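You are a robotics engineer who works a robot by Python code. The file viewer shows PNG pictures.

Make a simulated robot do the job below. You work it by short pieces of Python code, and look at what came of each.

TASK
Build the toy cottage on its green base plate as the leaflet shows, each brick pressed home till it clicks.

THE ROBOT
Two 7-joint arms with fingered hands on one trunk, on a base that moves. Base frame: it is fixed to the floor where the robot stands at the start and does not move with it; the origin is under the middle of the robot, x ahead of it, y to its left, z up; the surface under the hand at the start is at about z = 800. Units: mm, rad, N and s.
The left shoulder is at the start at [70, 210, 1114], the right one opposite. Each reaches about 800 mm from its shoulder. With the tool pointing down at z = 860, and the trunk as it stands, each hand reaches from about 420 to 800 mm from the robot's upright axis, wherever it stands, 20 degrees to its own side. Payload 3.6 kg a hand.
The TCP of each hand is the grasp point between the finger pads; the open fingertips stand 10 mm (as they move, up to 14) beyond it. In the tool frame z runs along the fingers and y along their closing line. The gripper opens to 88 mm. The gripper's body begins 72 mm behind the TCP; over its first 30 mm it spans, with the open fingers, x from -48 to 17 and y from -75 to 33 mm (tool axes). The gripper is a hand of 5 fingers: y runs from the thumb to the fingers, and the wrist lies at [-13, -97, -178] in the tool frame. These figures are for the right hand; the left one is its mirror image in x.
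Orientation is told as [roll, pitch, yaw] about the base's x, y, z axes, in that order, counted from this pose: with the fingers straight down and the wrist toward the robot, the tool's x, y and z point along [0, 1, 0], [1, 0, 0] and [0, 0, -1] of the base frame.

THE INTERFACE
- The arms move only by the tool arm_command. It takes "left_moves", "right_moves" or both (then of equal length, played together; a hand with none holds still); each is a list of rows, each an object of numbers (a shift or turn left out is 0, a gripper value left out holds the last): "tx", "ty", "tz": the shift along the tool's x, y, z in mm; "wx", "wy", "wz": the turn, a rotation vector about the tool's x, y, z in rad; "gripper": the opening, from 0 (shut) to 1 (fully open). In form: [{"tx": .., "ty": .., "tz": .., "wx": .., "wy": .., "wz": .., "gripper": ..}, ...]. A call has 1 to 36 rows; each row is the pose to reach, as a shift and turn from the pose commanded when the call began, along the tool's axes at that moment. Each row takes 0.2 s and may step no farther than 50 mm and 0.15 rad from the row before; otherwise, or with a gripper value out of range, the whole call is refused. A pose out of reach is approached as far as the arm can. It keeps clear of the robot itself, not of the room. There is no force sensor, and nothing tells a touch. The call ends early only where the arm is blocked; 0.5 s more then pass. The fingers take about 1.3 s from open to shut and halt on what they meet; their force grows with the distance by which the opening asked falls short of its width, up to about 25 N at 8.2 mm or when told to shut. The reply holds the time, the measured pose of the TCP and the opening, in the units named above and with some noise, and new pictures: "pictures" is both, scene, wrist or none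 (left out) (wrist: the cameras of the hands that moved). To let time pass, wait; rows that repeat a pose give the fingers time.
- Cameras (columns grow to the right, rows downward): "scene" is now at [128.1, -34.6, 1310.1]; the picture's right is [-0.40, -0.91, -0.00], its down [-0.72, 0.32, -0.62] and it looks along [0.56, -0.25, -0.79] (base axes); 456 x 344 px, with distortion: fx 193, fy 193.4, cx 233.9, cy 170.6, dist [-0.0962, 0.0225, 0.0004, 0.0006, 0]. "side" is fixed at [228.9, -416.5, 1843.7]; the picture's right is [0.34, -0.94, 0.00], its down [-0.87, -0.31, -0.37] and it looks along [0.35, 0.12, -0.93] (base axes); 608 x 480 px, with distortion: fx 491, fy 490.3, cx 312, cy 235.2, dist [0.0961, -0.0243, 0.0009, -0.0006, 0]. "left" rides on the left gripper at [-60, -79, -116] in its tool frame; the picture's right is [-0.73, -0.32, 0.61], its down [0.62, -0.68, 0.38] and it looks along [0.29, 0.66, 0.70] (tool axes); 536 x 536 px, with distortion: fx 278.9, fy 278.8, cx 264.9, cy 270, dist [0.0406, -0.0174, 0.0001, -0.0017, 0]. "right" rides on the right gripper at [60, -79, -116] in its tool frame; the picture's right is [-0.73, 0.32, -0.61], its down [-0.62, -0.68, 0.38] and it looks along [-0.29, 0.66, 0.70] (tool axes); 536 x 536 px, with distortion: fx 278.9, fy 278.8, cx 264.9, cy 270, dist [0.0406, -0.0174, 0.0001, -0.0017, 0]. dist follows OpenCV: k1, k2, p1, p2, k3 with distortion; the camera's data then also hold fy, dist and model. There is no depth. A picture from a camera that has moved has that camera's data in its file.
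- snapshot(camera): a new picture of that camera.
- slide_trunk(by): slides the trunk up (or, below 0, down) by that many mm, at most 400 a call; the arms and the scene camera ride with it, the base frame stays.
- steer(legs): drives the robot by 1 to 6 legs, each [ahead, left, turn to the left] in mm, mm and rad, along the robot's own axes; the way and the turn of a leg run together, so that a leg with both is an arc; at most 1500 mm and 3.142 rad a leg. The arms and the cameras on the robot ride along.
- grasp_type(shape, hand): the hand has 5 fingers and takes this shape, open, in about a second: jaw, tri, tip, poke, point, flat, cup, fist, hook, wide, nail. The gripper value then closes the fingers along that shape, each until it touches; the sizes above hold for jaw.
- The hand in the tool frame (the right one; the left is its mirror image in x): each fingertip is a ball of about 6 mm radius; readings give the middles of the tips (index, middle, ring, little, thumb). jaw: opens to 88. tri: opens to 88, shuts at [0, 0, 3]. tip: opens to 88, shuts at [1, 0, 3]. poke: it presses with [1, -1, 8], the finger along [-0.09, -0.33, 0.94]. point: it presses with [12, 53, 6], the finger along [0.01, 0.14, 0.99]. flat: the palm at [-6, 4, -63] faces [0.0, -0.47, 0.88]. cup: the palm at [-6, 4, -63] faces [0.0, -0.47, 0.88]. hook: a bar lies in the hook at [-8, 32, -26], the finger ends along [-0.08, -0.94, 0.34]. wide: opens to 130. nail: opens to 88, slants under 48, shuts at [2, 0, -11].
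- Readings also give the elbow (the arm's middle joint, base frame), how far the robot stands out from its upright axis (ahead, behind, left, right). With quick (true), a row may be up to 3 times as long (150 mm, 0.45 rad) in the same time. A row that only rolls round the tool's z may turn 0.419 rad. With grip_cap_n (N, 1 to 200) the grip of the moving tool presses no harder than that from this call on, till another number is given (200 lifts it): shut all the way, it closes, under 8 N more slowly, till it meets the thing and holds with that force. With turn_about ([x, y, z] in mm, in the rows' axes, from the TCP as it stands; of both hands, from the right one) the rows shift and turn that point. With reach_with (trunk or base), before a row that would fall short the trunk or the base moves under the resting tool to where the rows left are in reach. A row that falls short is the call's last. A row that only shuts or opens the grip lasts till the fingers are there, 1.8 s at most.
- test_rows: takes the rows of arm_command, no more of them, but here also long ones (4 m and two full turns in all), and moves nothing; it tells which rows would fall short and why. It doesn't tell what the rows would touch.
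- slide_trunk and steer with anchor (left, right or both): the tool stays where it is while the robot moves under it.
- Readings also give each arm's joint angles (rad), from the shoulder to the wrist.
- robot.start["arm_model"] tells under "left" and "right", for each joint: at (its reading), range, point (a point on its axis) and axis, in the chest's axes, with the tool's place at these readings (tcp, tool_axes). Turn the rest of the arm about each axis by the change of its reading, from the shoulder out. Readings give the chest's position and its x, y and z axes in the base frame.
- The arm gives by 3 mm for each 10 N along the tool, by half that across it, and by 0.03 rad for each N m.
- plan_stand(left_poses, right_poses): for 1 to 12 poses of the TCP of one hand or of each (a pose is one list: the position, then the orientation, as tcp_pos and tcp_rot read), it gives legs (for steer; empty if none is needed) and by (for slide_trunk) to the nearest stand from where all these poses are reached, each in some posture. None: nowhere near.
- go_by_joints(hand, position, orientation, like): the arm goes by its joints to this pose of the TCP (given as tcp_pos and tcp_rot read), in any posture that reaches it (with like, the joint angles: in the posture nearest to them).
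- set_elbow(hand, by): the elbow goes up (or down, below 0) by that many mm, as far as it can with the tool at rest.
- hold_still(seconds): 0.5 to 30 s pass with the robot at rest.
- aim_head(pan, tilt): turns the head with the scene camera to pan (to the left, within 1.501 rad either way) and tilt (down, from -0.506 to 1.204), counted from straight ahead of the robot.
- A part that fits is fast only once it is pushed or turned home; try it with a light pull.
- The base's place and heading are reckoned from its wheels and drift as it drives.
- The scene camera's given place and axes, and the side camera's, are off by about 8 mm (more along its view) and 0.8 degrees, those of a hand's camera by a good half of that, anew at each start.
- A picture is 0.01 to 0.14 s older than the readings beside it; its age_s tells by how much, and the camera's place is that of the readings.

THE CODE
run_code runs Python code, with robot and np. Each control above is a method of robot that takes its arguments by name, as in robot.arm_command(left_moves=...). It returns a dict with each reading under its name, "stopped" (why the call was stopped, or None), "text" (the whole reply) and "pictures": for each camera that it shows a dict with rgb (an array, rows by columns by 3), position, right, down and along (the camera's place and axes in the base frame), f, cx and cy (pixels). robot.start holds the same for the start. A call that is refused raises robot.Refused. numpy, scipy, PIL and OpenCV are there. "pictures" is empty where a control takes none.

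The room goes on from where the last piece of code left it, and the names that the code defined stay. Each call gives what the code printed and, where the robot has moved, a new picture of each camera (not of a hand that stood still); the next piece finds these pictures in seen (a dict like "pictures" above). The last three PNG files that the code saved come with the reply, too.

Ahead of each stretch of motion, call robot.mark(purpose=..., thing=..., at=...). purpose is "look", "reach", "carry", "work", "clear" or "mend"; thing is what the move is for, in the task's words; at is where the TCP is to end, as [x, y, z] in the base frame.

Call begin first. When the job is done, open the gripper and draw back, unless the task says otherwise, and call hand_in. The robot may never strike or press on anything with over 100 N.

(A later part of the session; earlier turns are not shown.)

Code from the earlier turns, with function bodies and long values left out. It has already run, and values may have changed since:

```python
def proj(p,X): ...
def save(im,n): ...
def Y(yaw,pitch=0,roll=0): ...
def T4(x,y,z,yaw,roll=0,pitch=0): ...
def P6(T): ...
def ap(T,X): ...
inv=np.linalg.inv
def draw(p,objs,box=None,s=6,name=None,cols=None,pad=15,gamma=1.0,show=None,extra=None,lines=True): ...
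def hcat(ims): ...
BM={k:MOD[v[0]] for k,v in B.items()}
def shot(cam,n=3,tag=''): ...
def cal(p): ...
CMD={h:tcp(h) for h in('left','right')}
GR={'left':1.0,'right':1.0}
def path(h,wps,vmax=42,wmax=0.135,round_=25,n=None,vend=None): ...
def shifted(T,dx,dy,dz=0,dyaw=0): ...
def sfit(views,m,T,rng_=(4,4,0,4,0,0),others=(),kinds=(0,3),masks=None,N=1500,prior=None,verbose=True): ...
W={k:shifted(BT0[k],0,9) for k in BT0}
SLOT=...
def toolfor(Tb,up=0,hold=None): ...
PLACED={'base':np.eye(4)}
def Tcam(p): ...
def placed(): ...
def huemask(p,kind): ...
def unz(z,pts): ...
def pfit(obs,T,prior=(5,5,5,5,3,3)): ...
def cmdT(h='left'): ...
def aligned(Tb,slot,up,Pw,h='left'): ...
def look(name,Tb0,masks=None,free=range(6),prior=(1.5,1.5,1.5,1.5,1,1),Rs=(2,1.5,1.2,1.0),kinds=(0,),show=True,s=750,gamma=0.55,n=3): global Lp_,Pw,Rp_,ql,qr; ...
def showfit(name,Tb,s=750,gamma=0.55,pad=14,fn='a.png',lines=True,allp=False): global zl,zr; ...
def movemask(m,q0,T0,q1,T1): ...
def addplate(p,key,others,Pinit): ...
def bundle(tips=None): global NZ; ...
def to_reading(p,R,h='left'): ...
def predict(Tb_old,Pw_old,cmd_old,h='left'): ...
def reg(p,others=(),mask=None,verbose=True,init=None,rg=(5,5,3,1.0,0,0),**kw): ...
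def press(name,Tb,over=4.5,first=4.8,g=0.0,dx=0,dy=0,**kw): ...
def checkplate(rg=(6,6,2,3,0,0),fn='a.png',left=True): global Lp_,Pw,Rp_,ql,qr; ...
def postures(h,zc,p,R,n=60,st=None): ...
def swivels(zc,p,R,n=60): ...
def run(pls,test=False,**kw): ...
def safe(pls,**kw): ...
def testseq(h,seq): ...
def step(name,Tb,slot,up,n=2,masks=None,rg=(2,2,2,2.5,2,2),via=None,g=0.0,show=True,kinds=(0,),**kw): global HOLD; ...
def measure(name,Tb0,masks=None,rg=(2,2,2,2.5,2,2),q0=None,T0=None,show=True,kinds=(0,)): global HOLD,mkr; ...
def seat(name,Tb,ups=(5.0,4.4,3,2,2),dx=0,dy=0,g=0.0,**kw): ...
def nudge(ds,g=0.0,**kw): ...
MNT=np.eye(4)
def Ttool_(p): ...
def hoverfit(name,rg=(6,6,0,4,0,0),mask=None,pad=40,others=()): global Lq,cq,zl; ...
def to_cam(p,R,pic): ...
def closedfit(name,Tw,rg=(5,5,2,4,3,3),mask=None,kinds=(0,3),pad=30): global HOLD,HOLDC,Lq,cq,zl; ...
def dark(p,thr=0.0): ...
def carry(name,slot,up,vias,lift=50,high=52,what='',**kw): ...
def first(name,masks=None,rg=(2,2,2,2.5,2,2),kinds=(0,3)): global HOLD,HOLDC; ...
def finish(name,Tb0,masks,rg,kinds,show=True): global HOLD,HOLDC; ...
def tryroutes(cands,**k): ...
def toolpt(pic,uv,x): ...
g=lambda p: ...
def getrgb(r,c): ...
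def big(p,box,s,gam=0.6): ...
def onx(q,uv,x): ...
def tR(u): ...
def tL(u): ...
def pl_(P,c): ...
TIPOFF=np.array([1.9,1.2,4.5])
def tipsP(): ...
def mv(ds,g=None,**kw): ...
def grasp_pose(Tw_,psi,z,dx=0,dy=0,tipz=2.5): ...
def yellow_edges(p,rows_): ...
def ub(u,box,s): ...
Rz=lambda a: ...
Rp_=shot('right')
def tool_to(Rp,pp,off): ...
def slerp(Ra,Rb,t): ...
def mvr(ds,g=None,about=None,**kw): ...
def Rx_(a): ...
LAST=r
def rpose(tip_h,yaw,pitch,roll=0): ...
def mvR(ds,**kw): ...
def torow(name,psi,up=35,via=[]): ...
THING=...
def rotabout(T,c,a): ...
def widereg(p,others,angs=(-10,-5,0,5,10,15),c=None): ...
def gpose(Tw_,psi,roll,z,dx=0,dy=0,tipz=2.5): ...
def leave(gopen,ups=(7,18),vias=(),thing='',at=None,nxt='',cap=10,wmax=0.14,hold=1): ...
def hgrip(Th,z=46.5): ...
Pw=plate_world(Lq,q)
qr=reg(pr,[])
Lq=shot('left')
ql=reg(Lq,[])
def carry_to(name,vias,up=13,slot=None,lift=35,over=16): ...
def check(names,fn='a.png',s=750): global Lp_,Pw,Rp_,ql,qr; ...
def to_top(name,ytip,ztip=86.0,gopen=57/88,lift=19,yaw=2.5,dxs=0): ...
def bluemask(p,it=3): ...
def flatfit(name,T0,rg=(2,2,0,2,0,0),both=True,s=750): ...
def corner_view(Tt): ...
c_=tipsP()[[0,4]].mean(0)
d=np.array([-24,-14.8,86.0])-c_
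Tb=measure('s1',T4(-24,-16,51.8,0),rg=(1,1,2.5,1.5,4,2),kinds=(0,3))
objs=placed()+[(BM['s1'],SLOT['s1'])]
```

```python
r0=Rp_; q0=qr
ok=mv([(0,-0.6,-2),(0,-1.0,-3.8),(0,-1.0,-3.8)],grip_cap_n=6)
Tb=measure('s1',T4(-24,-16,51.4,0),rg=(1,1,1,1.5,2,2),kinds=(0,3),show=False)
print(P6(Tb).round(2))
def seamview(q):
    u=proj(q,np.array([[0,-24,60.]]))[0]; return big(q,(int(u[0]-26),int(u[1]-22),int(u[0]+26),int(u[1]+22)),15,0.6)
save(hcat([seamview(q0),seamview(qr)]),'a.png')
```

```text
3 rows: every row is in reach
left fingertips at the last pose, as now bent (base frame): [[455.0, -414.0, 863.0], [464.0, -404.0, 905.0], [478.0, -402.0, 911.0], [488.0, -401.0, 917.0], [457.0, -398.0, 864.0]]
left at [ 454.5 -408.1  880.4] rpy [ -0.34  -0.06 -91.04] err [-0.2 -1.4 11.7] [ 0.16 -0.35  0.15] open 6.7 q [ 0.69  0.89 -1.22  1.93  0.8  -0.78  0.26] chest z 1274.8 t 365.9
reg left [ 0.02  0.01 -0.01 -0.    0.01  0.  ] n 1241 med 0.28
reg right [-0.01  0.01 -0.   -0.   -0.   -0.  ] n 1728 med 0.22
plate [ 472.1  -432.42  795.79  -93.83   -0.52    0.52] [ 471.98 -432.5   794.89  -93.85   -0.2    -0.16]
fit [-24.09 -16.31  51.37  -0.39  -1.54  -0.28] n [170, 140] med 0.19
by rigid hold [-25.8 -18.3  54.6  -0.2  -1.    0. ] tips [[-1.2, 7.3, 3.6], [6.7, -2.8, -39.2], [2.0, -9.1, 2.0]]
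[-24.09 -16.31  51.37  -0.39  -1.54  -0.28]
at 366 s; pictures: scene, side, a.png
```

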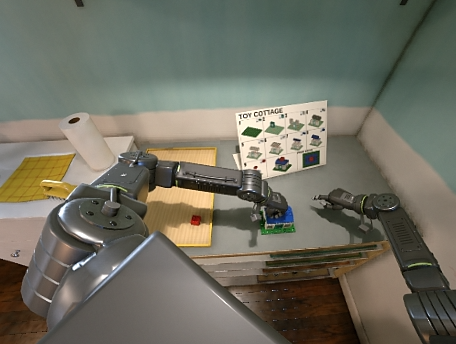

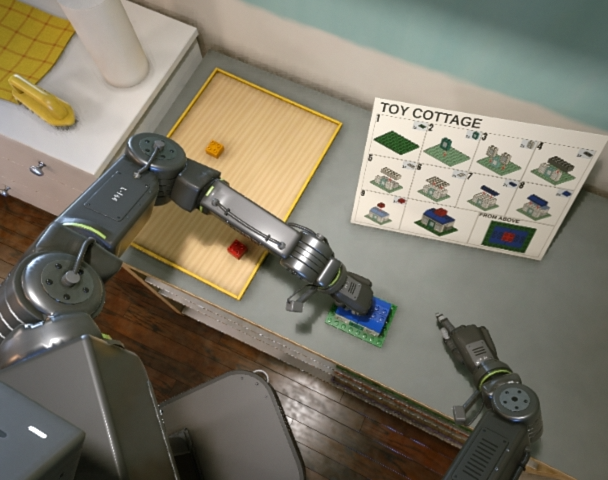

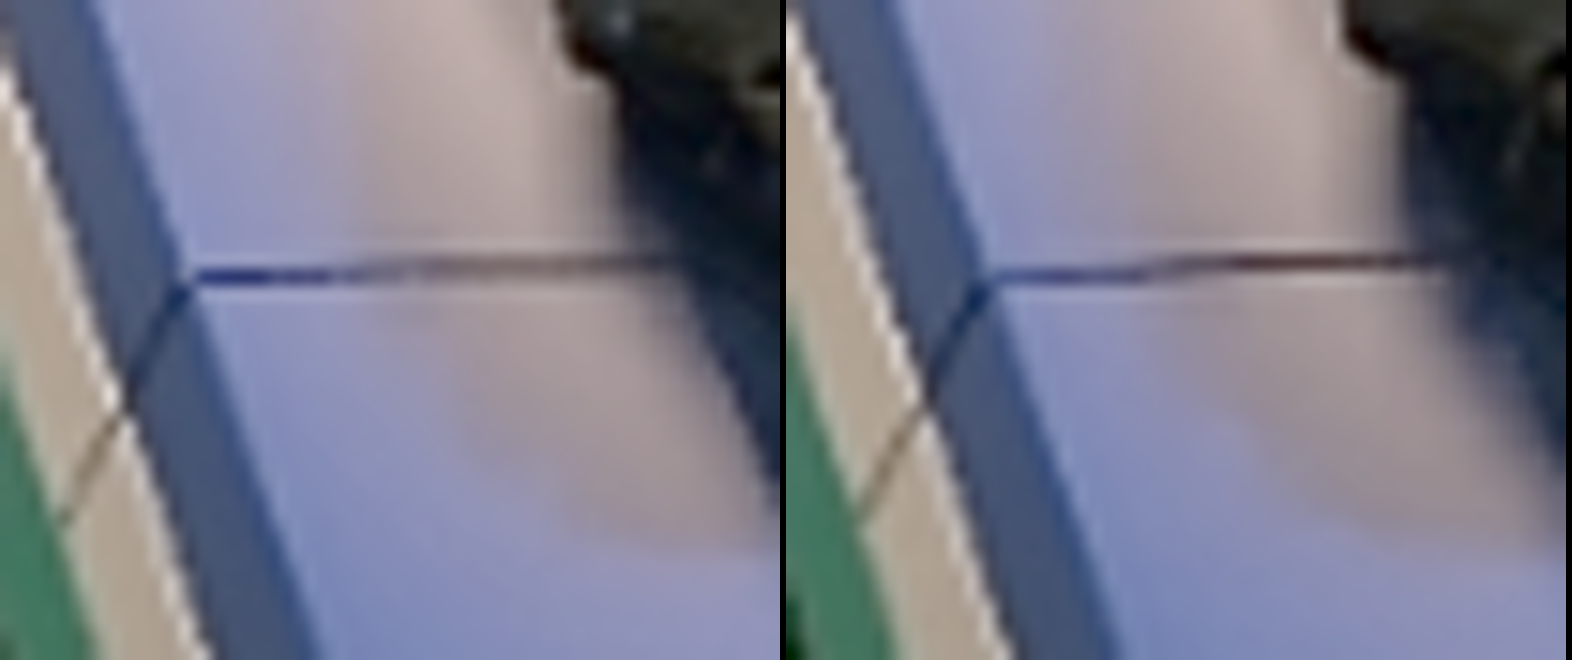

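```python
PLACED['s1']=SLOT['s1'].copy()
p0,R0_=CMD['left']
ph,Rh=gpose(W['base']@SLOT['red'],P6(W['base'])[3],0,13.5)
for psi,via in [(-107.2,[([500,-260,915],Y(-98),0.4)]),(-17.2,[([520,-270,915],Y(-55),0.4)])]:
    p,R=gpose(W['red'],psi,0,13.5)
    tryroutes([[(p0+[0,0,55],R0_,0.2)]+via+[(p+[0,0,40],R,0.5),(p+[-2,2,-3],R,0.5),(p+[0,0,45],R,0.5)]+[(np.array(via[0][0])+[0,0,15],via[0][1],0.4)]+[(ph+[0,0,35],Rh,0.4),(ph+[0,0,-10],Rh,0.4)]],wmax=0.14,round_=8)
```

```text
0 21 every row is in reach
0 25 every row is in reach
at 366 s; pictures: scene, side
```

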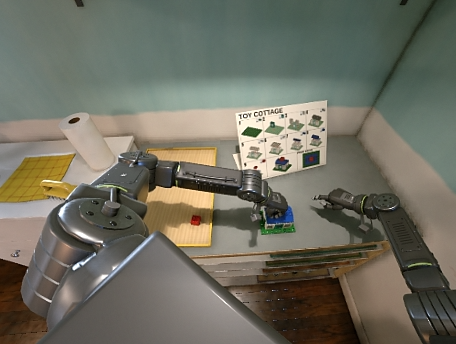

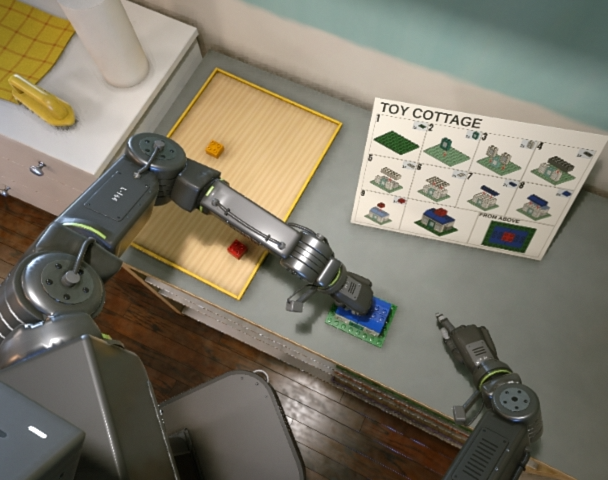

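```python
x=P6(W['red']); W['red']=T4(x[0],x[1],802.6,-107.2)
p,R=gpose(W['red'],-107.2,0,13.5)
robot.mark(purpose='reach',thing=THING['red'],at=p.round(0).tolist())
e=Pw[:3,1]
pl0=[(p0+[0,0,8]+e*0.7,R0_,5/88),(p0+[0,0,16]+e*1.2,R0_,5/88),(p0+[0,0,26]+e*1.2,R0_,9/88)]
sv=CMD['left']; gv=GR['left']; CMD['left']=pl0[-1][:2]; GR['left']=9/88
pl=path('left',[(p0+[0,0,50],R0_,0.2),([495,-265,912],Y(-98),0.4),(p+[0,-8,48],R,46/88),(p+[0,0,31],R,46/88)],wmax=0.14,round_=15)
CMD['left']=sv; GR['left']=gv
ok=safe({'left':pl0+pl},grip_cap_n=9)
if ok: T=hoverfit('red',rg=(8,8,0,5,0,0),pad=50)
```

```text
12 rows: every row is in reach
left fingertips at the last pose, as now bent (base frame): [[506.0, -136.0, 849.0], [517.0, -128.0, 891.0], [531.0, -129.0, 899.0], [541.0, -131.0, 904.0], [514.0, -120.0, 850.0]]
left at [ 509.6 -127.3  851.7] rpy [  -0.23    0.29 -106.91] err [ 0.9  0.7 -2.4] [0.34 0.14 0.29] open 45.1 q [ 0.46  1.6  -1.4   1.92  2.36 -0.35 -1.64] chest z 1274.9 t 368.9
fit [ 509.53 -132.08  802.6  -106.46    0.      0.  ] n [181] med 0.22
expected [ 510.2 -129.7  802.6 -107.2    0.     0. ]
at 369 s; pictures: scene, left, side, a.png
```

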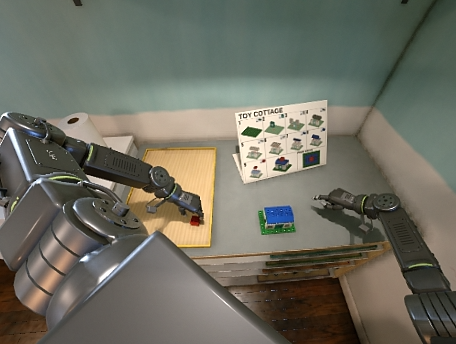

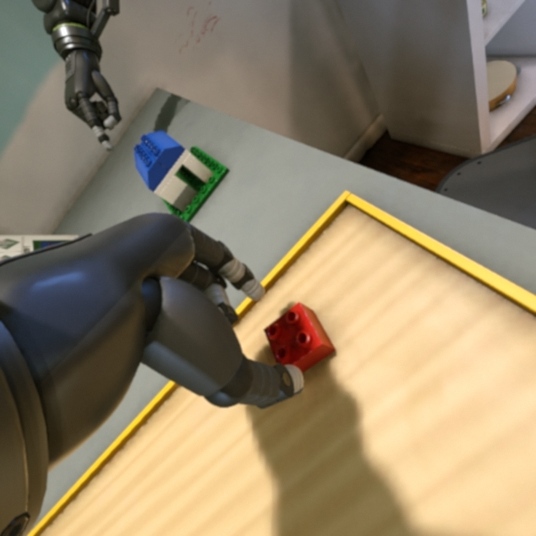

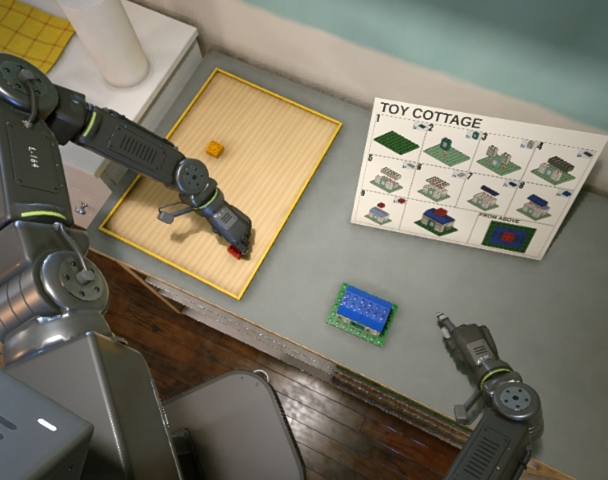

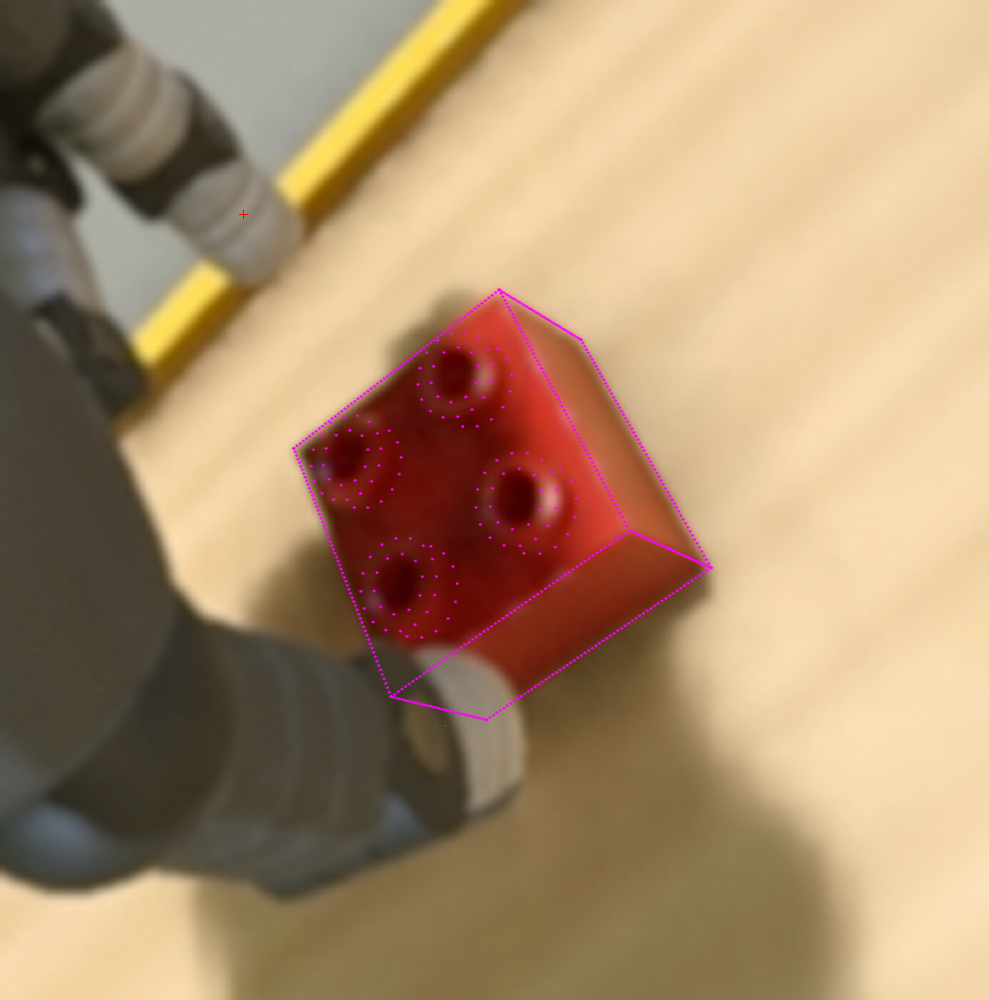

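```python
print(P6(T), P6(W['base']), P6(SLOT['red']), PLACED)
```

```text
[ 509.52625176 -132.07517519  802.6        -106.46287351    0.            0.        ] [ 472.0371601  -432.46028155  796.3         -93.84931588    0.            0.        ] [ 0.   0.  70.4  0.   0.   0. ] {'base': array([[1., 0., 0., 0.],
       [0., 1., 0., 0.],
       [0., 0., 1., 0.],
       [0., 0., 0., 1.]]), 'door': array([[  1. ,   0. ,   0. ,   0. ],
       [  0. ,   1. ,   0. , -24. ],
       [  0. ,   0. ,   1. ,   6.4],
       [  0. ,   0. ,   0. ,   1. ]]), 'winR': array([[ -1. ,  -0. ,   0. , -32. ],
       [  0. ,  -1. ,   0. , -24. ],
       [  0. ,   0. ,   1. ,   6.4],
       [  0. ,   0. ,   0. ,   1. ]]), 'winL': array([[ -1. ,  -0. ,   0. ,  32. ],
       [  0. ,  -1. ,   0. , -24. ],
       [  0. ,   0. ,   1. ,   6.4],
       [  0. ,   0. ,   0. ,   1. ]]), 'grey': array([[ 1. ,  0. ,  0. ,  0. ],
       [ 0. ,  1. ,  0. , 16. ],
       [ 0. ,  0. ,  1. ,  6.4],
       [ 0. ,  0. ,  0. ,  1. ]]), 'white': array([[-1. , -0. ,  0. ,  0. ],
       [ 0. , -1. ,  0. , 16. ],
       [ 0. ,  0. ,  1. , 25.6],
       [ 0. ,  0. ,  0. ,  1. ]]), 'plN': array([[ -1. ,  -0. ,   0. , -24. ],
       [  0. ,  -1. ,   0. ,   0. ],
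       [  0. ,   0. ,   1. ,  44.8],
       [  0. ,   0. ,   0. ,   1. ]]), 'plF': array([[ 1. ,  0. ,  0. , 24. ],
       [ 0. ,  1. ,  0. ,  0. ],
       [ 0. ,  0. ,  1. , 44.8],
       [ 0. ,  0. ,  0. ,  1. ]]), 's4': array([[ -1. ,  -0. ,   0. , -24. ],
       [  0. ,  -1. ,   0. ,  16. ],
       [  0. ,   0. ,   1. ,  51.2],
       [  0. ,   0. ,   0. ,   1. ]]), 's2': array([[-1. , -0. ,  0. , 24. ],
       [ 0. , -1. ,  0. , 16. ],
       [ 0. ,  0. ,  1. , 51.2],
       [ 0. ,  0. ,  0. ,  1. ]]), 's3': array([[  1. ,   0. ,   0. ,  24. ],
       [  0. ,   1. ,   0. , -16. ],
       [  0. ,   0. ,   1. ,  51.2],
       [  0. ,   0. ,   0. ,   1. ]]), 's1': array([[  1. ,   0. ,   0. , -24. ],
       [  0. ,   1. ,   0. , -16. ],
       [  0. ,   0. ,   1. ,  51.2],
       [  0. ,   0. ,   0. ,   1. ]])}
at 369 s; pictures: none, as the robot has not moved
```

```python
from PIL import Image
a=robot.snapshot(camera='left')['pictures']['left']['rgb']
b=robot.snapshot(camera='scene')['pictures']['scene']['rgb']
c=robot.snapshot(camera='side')['pictures']['side']['rgb']
Image.fromarray(a).resize((900,900),Image.LANCZOS).save('a.png')
Image.fromarray(b).resize((912,688),Image.LANCZOS).save('b.png')
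Image.fromarray(c).resize((1216,960),Image.LANCZOS).save('c.png')
import os; print([f for f in os.listdir('.') if f.endswith('.png')])
```

```text
['a.png', 'c.png', 'b.png']
at 369 s; pictures: a.png, b.png, c.png
```

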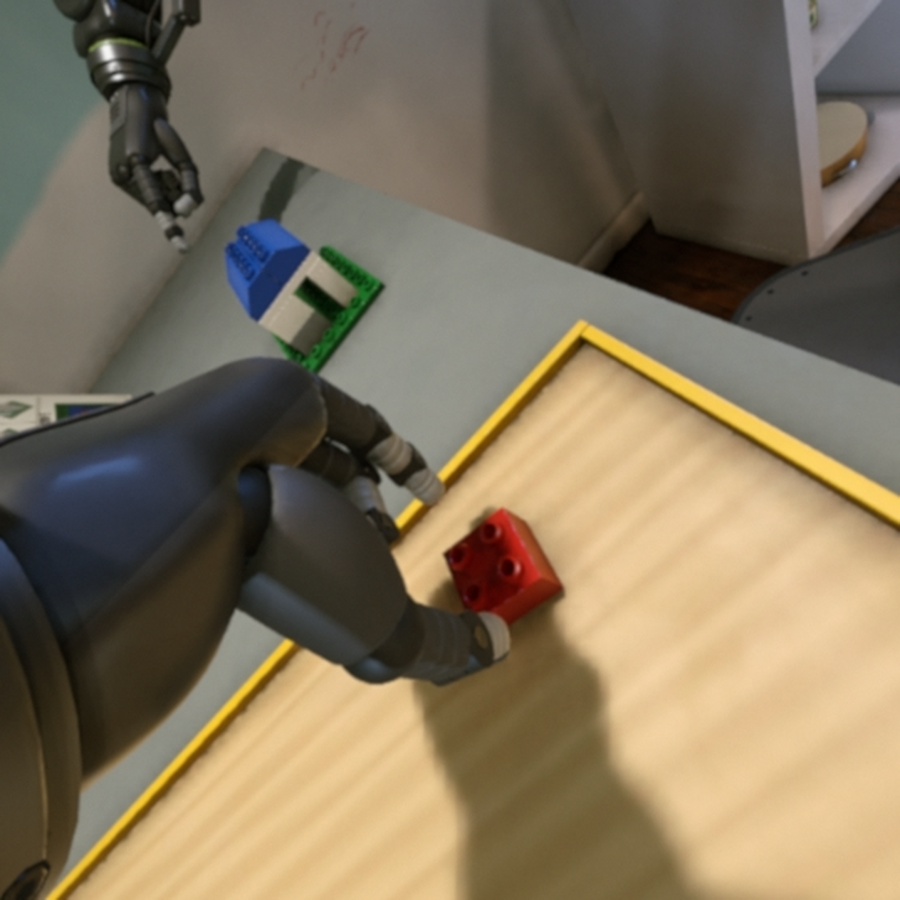

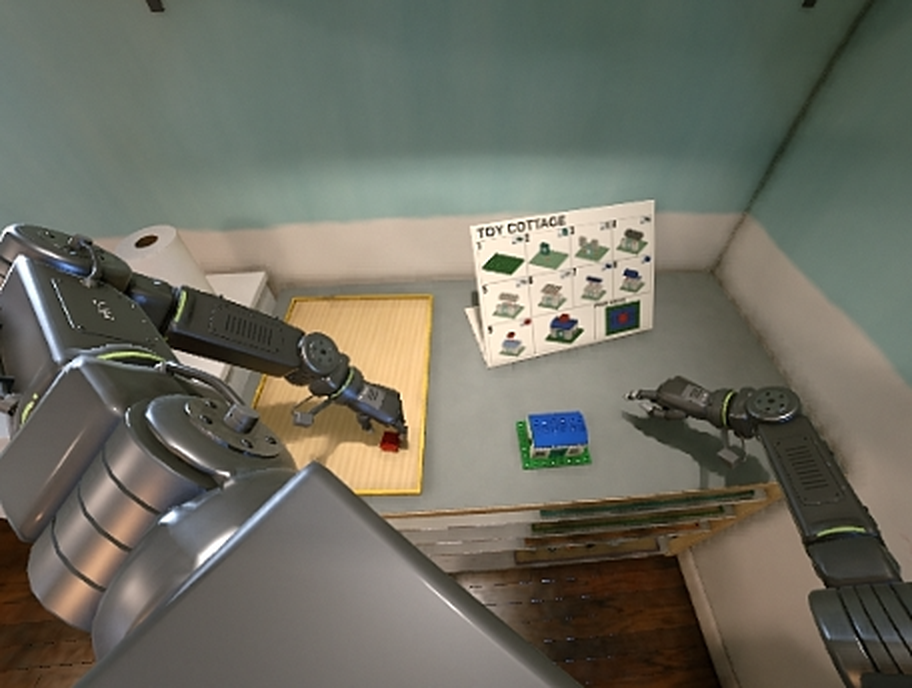

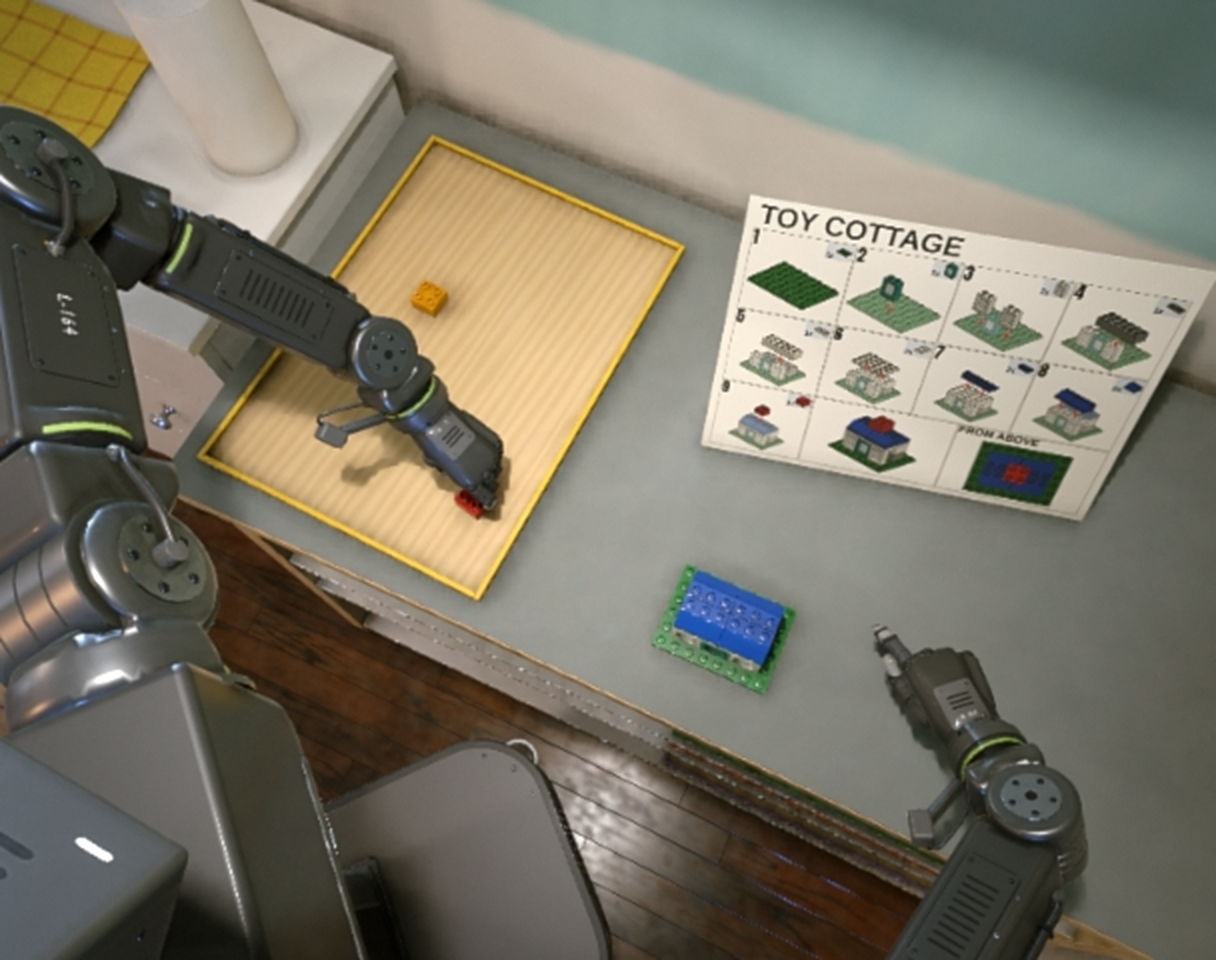

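```python
T=hoverfit('red') if False else T
W['red']=T; p,R=gpose(T,P6(T)[3],0,13.8,0,0,tipz=2.5); pc,Rc_=to_cam(p,R,Lq)
print(pc.round(1),CMD['left'][0].round(1))
robot.mark(purpose='reach',thing=THING['red'],at=pc.round(0).tolist())
gg=GR['left']
pl=path('left',[(pc+[0,0,15],Rc_,gg),(pc,Rc_,gg)],n=4,round_=5)
if safe({'left':pl}):
    Lq=shot('left',2); cq=cal(Lq); T2=sfit([cq],BM['red'],T,(3,3,0,3,0,0),N=2000,kinds=(0,3)); a=Ttool_(Lq)
    print('tips in brick frame',ap(inv(T2)@a,np.array(LAST['left_fingertips'])+TIPOFF).round(1).tolist())
    draw(cq,[(BM['red'],T2)],s=900,name='a.png',extra=proj(cq,ap(a,LAST['left_fingertips'])),gamma=0.8,pad=40)
```

```text
[ 508.9 -129.9  825.9] [ 508.7 -128.   854.1]
4 rows: every row is in reach
left fingertips at the last pose, as now bent (base frame): [[502.0, -158.0, 820.0], [517.0, -129.0, 863.0], [531.0, -130.0, 871.0], [541.0, -132.0, 876.0], [518.0, -101.0, 821.0]]
left at [ 508.8 -130.5  825. ] rpy [   0.29   -0.11 -106.4 ] err [-0.1 -0.6 -0.9] [ 0.11 -0.06  0.34] open 45.1 q [ 0.44  1.54 -1.42  1.86  2.46 -0.31 -1.76] chest z 1274.9 t 370.2
fit [ 510.85 -131.48  802.6  -106.21    0.      0.  ] n [169] med 0.34
tips in brick frame [[29.5, -0.6, 12.9], [-2.5, 5.9, 55.9], [-5.2, 20.6, 63.8], [-6.2, 30.1, 69.8], [-29.3, -0.9, 14.4]]
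at 370 s; pictures: scene, left, side, a.png
```

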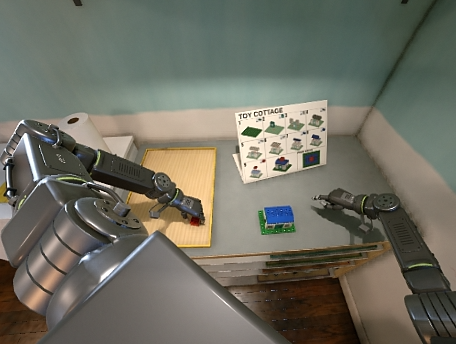

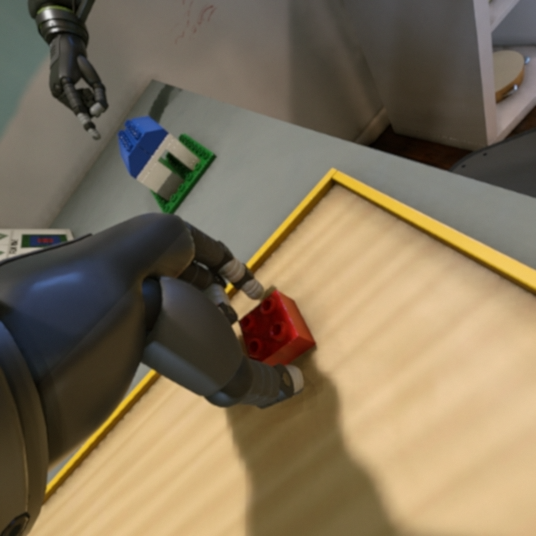

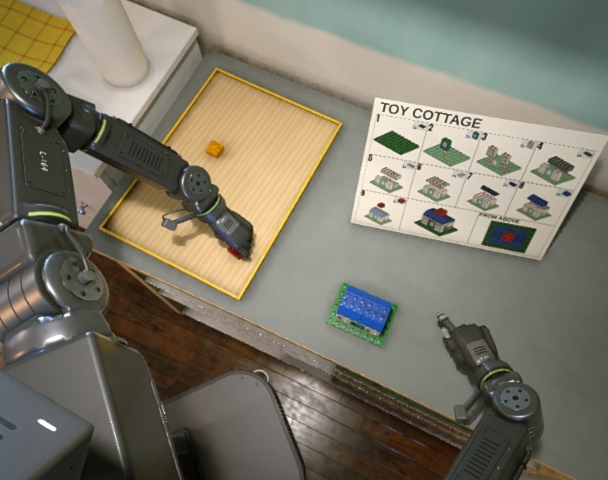

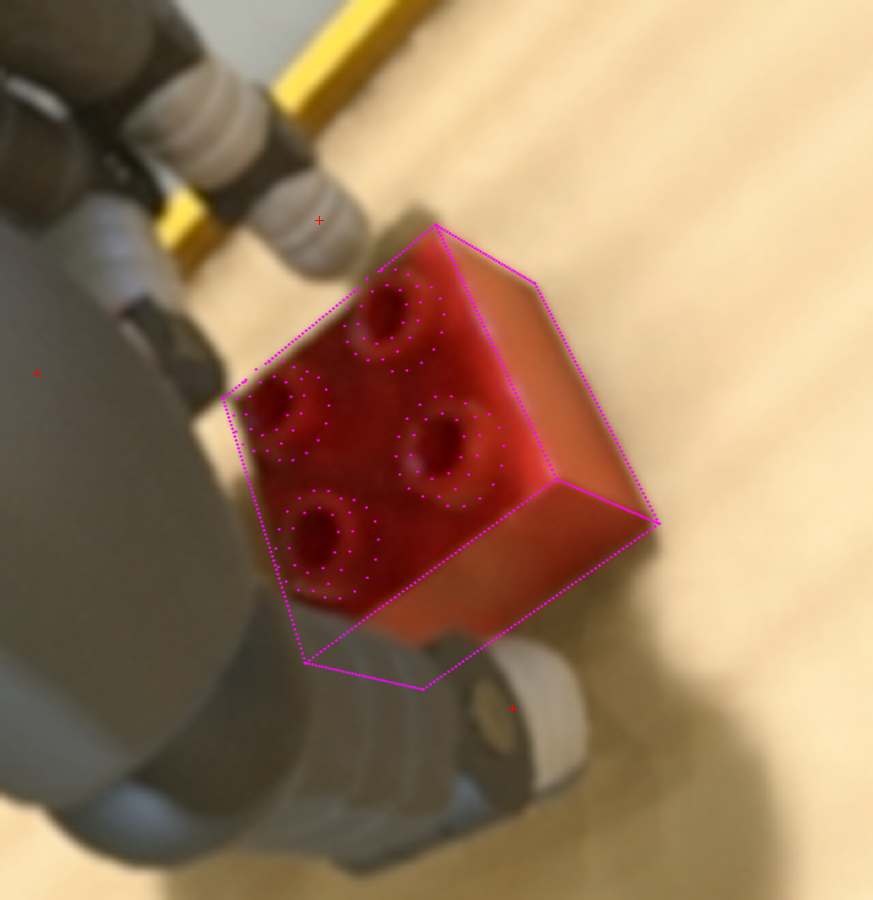

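```python
p0,R0c=CMD['left']
if safe({'left':[(p0,R0c,0.0)]},grip_cap_n=9):
    T=closedfit('red',T2,rg=(4,4,0.5,4,3,2))
    print(P6(T).round(1))
```

```text
1 rows: every row is in reach
left fingertips at the last pose, as now bent (base frame): [[502.0, -158.0, 820.0], [517.0, -129.0, 863.0], [531.0, -130.0, 871.0], [541.0, -132.0, 876.0], [518.0, -101.0, 821.0]]
left at [ 509.1 -130.5  824.8] rpy [   0.29   -0.11 -106.4 ] err [ 0.2 -0.6 -1.1] [ 0.11 -0.06  0.34] open 24.9 q [ 0.44  1.53 -1.42  1.85  2.46 -0.32 -1.76] chest z 1274.9 t 371.9
fit [ 511.62 -130.29  802.07 -106.01    1.5     1.98] n [152] med 0.25
tips in brick frame [[18.1, -2.7, 18.6], [-4.5, 6.0, 66.4], [-8.0, 20.0, 72.8], [-9.7, 29.2, 76.8], [-21.7, -2.2, 17.9]]
[ 511.6 -130.3  802.1 -106.     1.5    2. ]
at 372 s; pictures: scene, left, side, a.png
```

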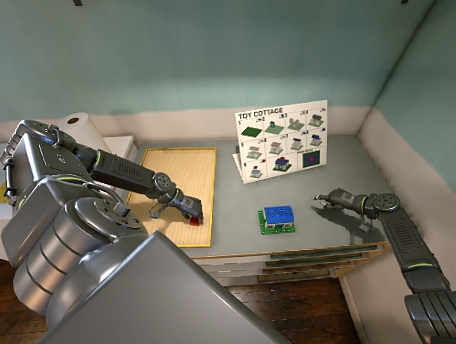

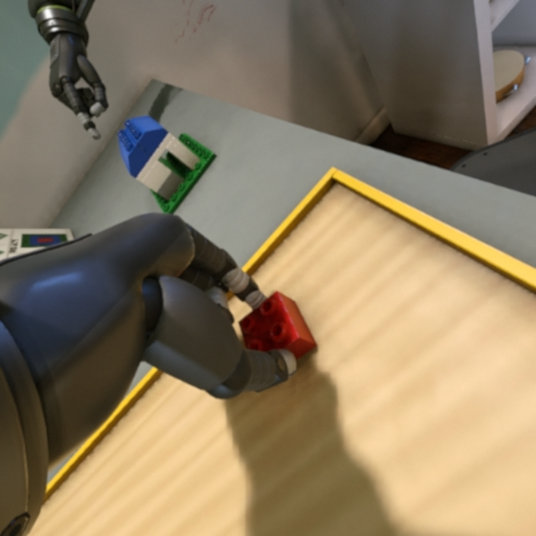

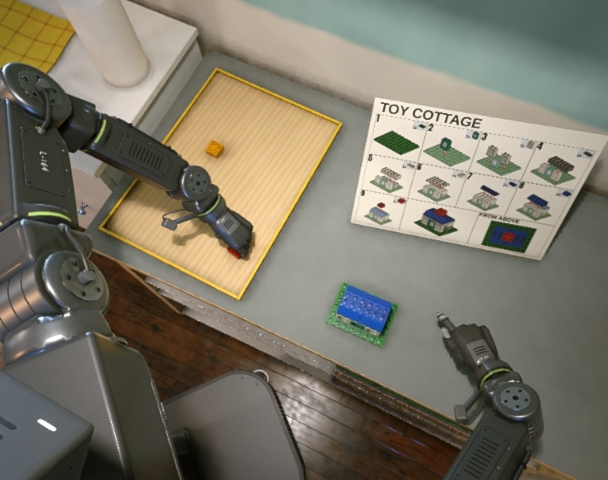

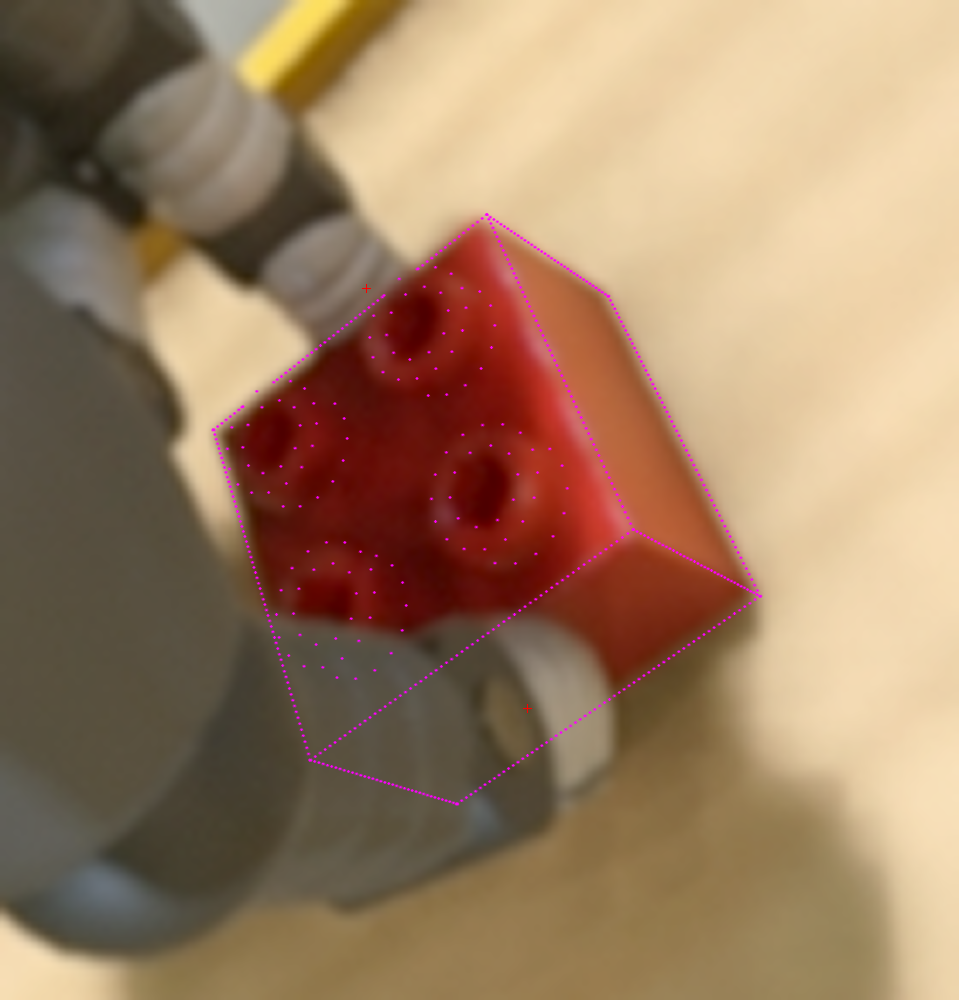

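```python
Tf=sfit([cq],BM['red'],T4(*P6(T)[:2],802.6,P6(T)[3]),(2,2,0,2,0,0),N=2000,kinds=(0,3))
a=Ttool_(Lq); HOLD=inv(a)@Tf; HOLDC=inv(Tcam(cq))@Tf
p1,R1=toolfor(W['base']@SLOT['red'],13); print(p1.round(1))
# dry run of the path
p0,R0c=CMD['left']
vias=[(np.array([500,-260,925.]),Y(-98))]
ok=carry_to('red',vias,up=13,lift=45,over=20)
print(ok)
if ok: Tb=first('red',rg=(3,3,3,3,3,3))
```

```text
fit [ 511.3  -130.26  802.6  -106.14    0.      0.  ] n [152] med 0.28
[ 469.7 -432.7  900.7]
12 rows: every row is in reach
left fingertips at the last pose, as now bent (base frame): [[470.0, -451.0, 896.0], [478.0, -431.0, 945.0], [492.0, -429.0, 951.0], [501.0, -428.0, 956.0], [473.0, -412.0, 897.0]]
left at [ 471.9 -432.1  899.7] rpy [  0.46   0.   -94.14] err [ 2.2  0.6 -3. ] [ 0.11 -0.18 -0.02] open 24.1 q [ 0.76  0.85 -1.2   1.88  0.91 -0.83  0.14] chest z 1277.0 t 374.9
True
reg left [ 0.01  0.01 -0.   -0.    0.   -0.  ] n 1390 med 0.32
reg right [-0.01  0.01 -0.02 -0.   -0.01  0.  ] n 1815 med 0.23
plate [ 473.55 -434.41  798.04  -93.51   -0.38    0.51] [ 474.04 -434.81  796.33  -93.66   -0.16    0.  ]
rigid [-2.07 -1.61 81.97 -0.28  0.52 -0.35]
fit [-1.85 -1.62 81.44 -0.46  0.42  0.12] n [148, 152] med 0.21
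tips [[-0.5, 18.3, 3.7], [6.7, -1.9, -50.4], [-0.2, -21.5, 2.9]] reg tilt [-0.38  0.51]
split 719
at 375 s; pictures: scene, left, side, a.png
```

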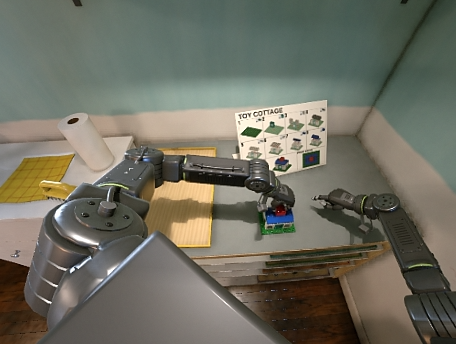

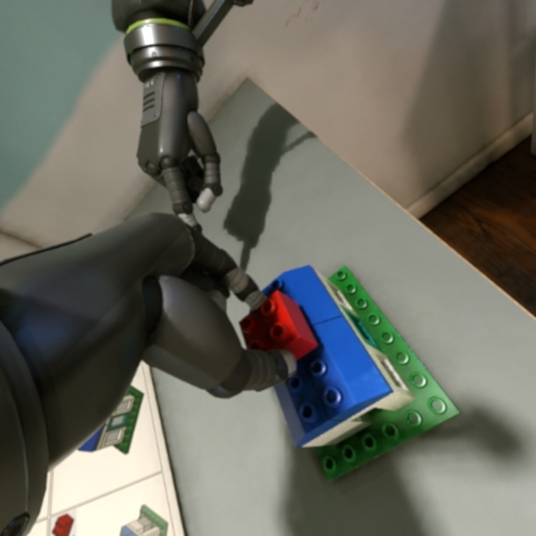

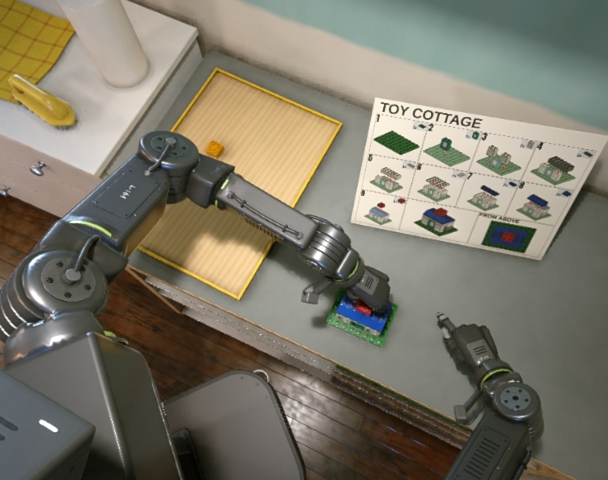

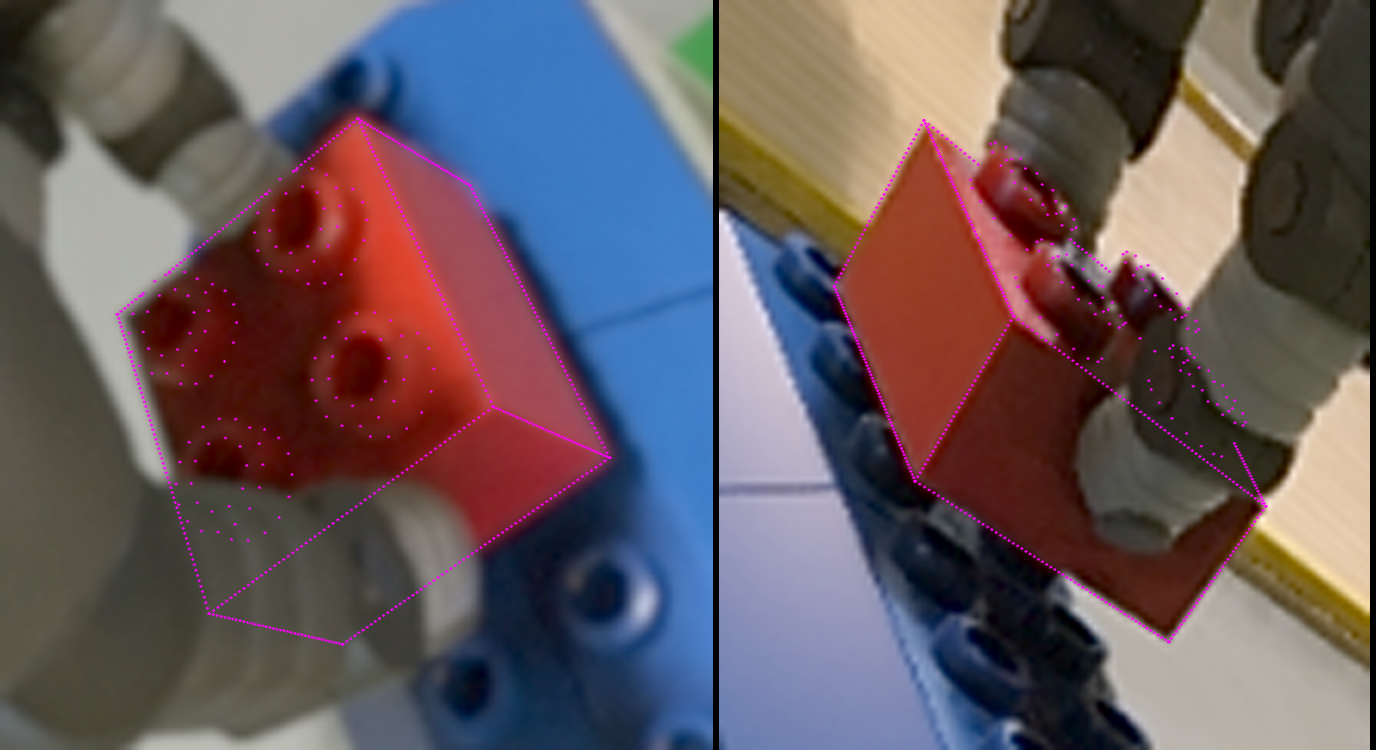

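```python
Tb=step('red',Tb,SLOT['red'],5.3,n=3,kinds=(0,3))
```

```text
3 rows: every row is in reach
left fingertips at the last pose, as now bent (base frame): [[472.0, -453.0, 890.0], [480.0, -434.0, 944.0], [494.0, -431.0, 949.0], [504.0, -432.0, 953.0], [474.0, -414.0, 891.0]]
left at [ 471.8 -435.1  893.6] rpy [ -0.29   0.   -93.51] err [ 0.4 -0.6 -3.4] [0.25 0.14 0.14] open 24.1 q [ 0.76  0.84 -1.2   1.86  0.92 -0.82  0.14] chest z 1277.0 t 375.9
reg left [ 0.01  0.    0.   -0.    0.   -0.  ] n 1413 med 0.31
reg right [-0.  0.  0. -0. -0.  0.] n 1772 med 0.23
plate [ 473.69 -434.88  796.72  -93.44   -0.38    0.38] [ 473.99 -434.68  796.38  -93.64   -0.14    0.02]
fit [-0.21  0.2  74.89  0.13 -0.31  0.3 ] n [141, 141] med 0.25
by rigid hold [-0.4 -0.3 75.3  0.  -0.3  0.2] tips [[-0.5, 18.3, 3.7], [6.7, -1.9, -50.4], [-0.2, -21.5, 2.9]]
split 719
at 376 s; pictures: scene, left, side, a.png
```

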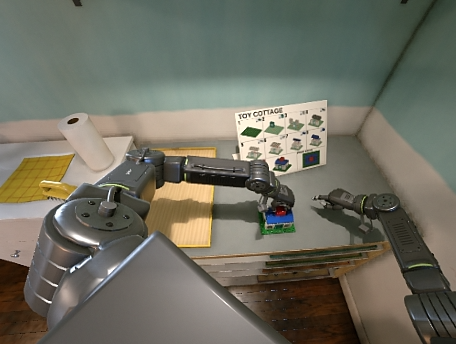

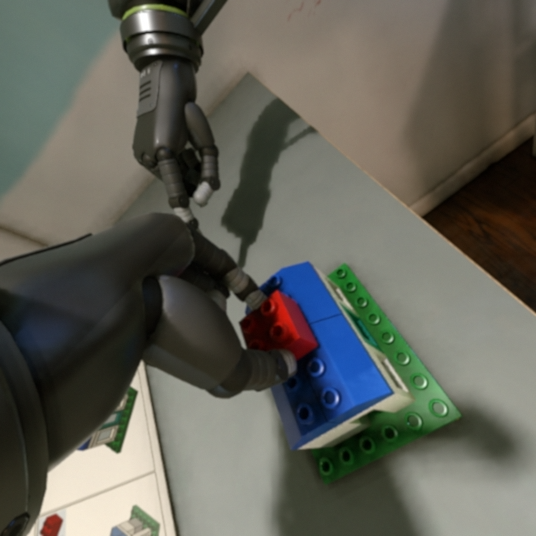

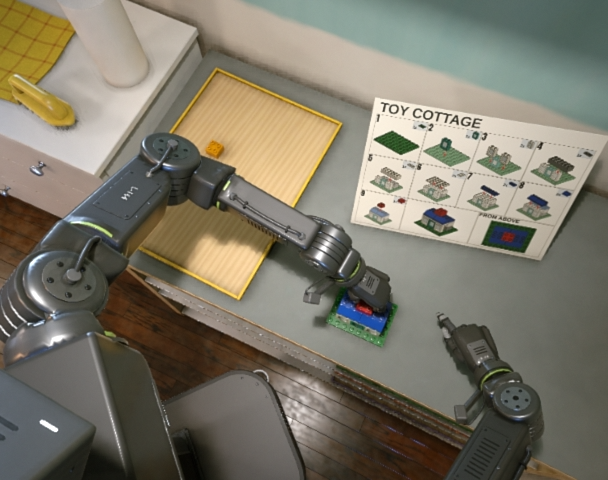

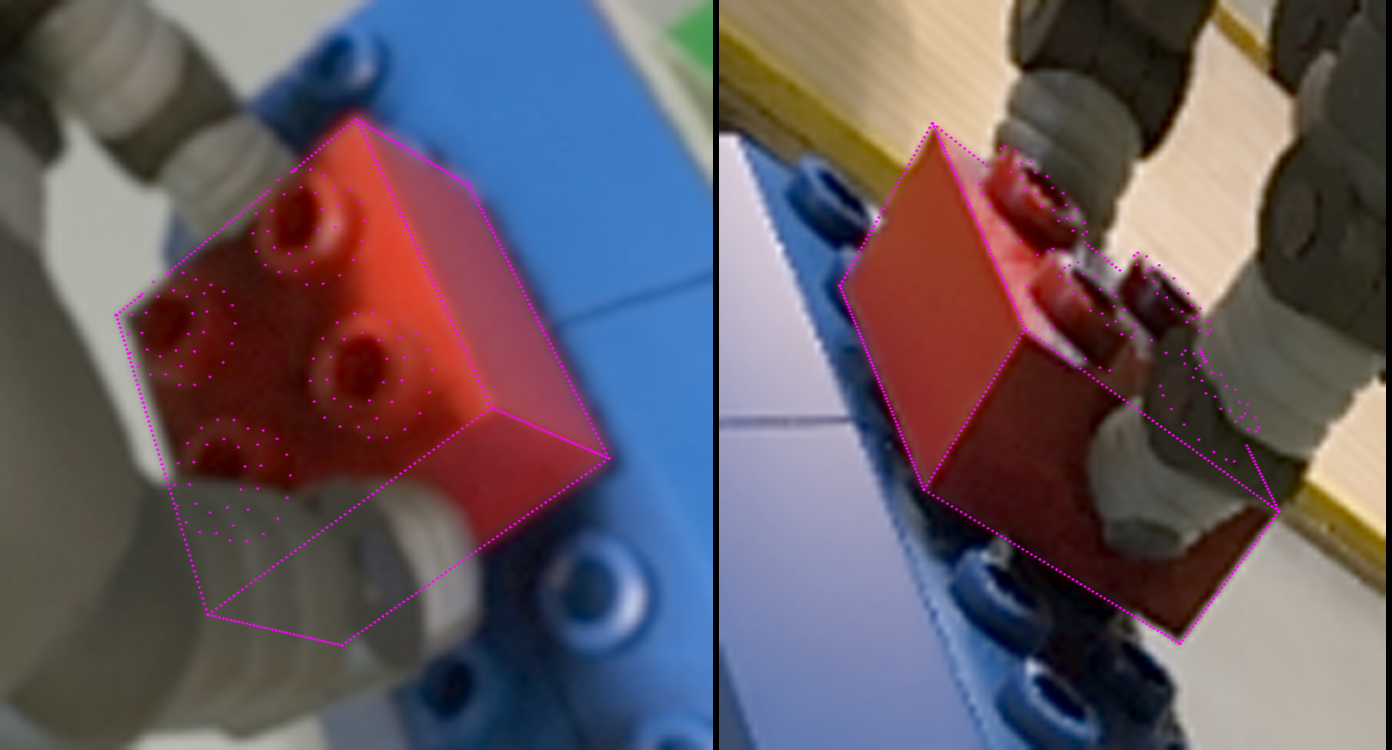

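```python
if seat('red',Tb,ups=(4.2,3.2,2.0)):
    Tb=measure('red',shifted(SLOT['red'],0,0,3.2),kinds=(0,3))
```

```text
3 rows: every row is in reach
left fingertips at the last pose, as now bent (base frame): [[471.0, -453.0, 887.0], [479.0, -433.0, 941.0], [494.0, -431.0, 946.0], [504.0, -432.0, 950.0], [474.0, -414.0, 888.0]]
left at [ 472.5 -434.7  892.7] rpy [  0.23  -0.11 -93.51] err [ 1.5 -0.1 -1.7] [ 0.42 -0.08  0.28] open 24.1 q [ 0.76  0.84 -1.2   1.86  0.9  -0.82  0.14] chest z 1277.1 t 376.8
reg left [ 0.01  0.   -0.   -0.    0.   -0.  ] n 1406 med 0.31
reg right [-0.01  0.   -0.01 -0.   -0.    0.  ] n 1770 med 0.23
plate [ 474.27 -434.17  797.23  -93.57   -0.35    0.38] [ 473.97 -434.76  796.32  -93.64   -0.18    0.01]
fit [ 0.16  0.68 74.42  0.1  -0.26 -0.34] n [144, 137] med 0.24
by rigid hold [ 0.1  0.6 73.5  0.3  0.2  0.2] tips [[-0.5, 18.3, 3.7], [6.7, -1.9, -50.4], [-0.2, -21.5, 2.9]]
split 725
at 377 s; pictures: scene, side, a.png
```

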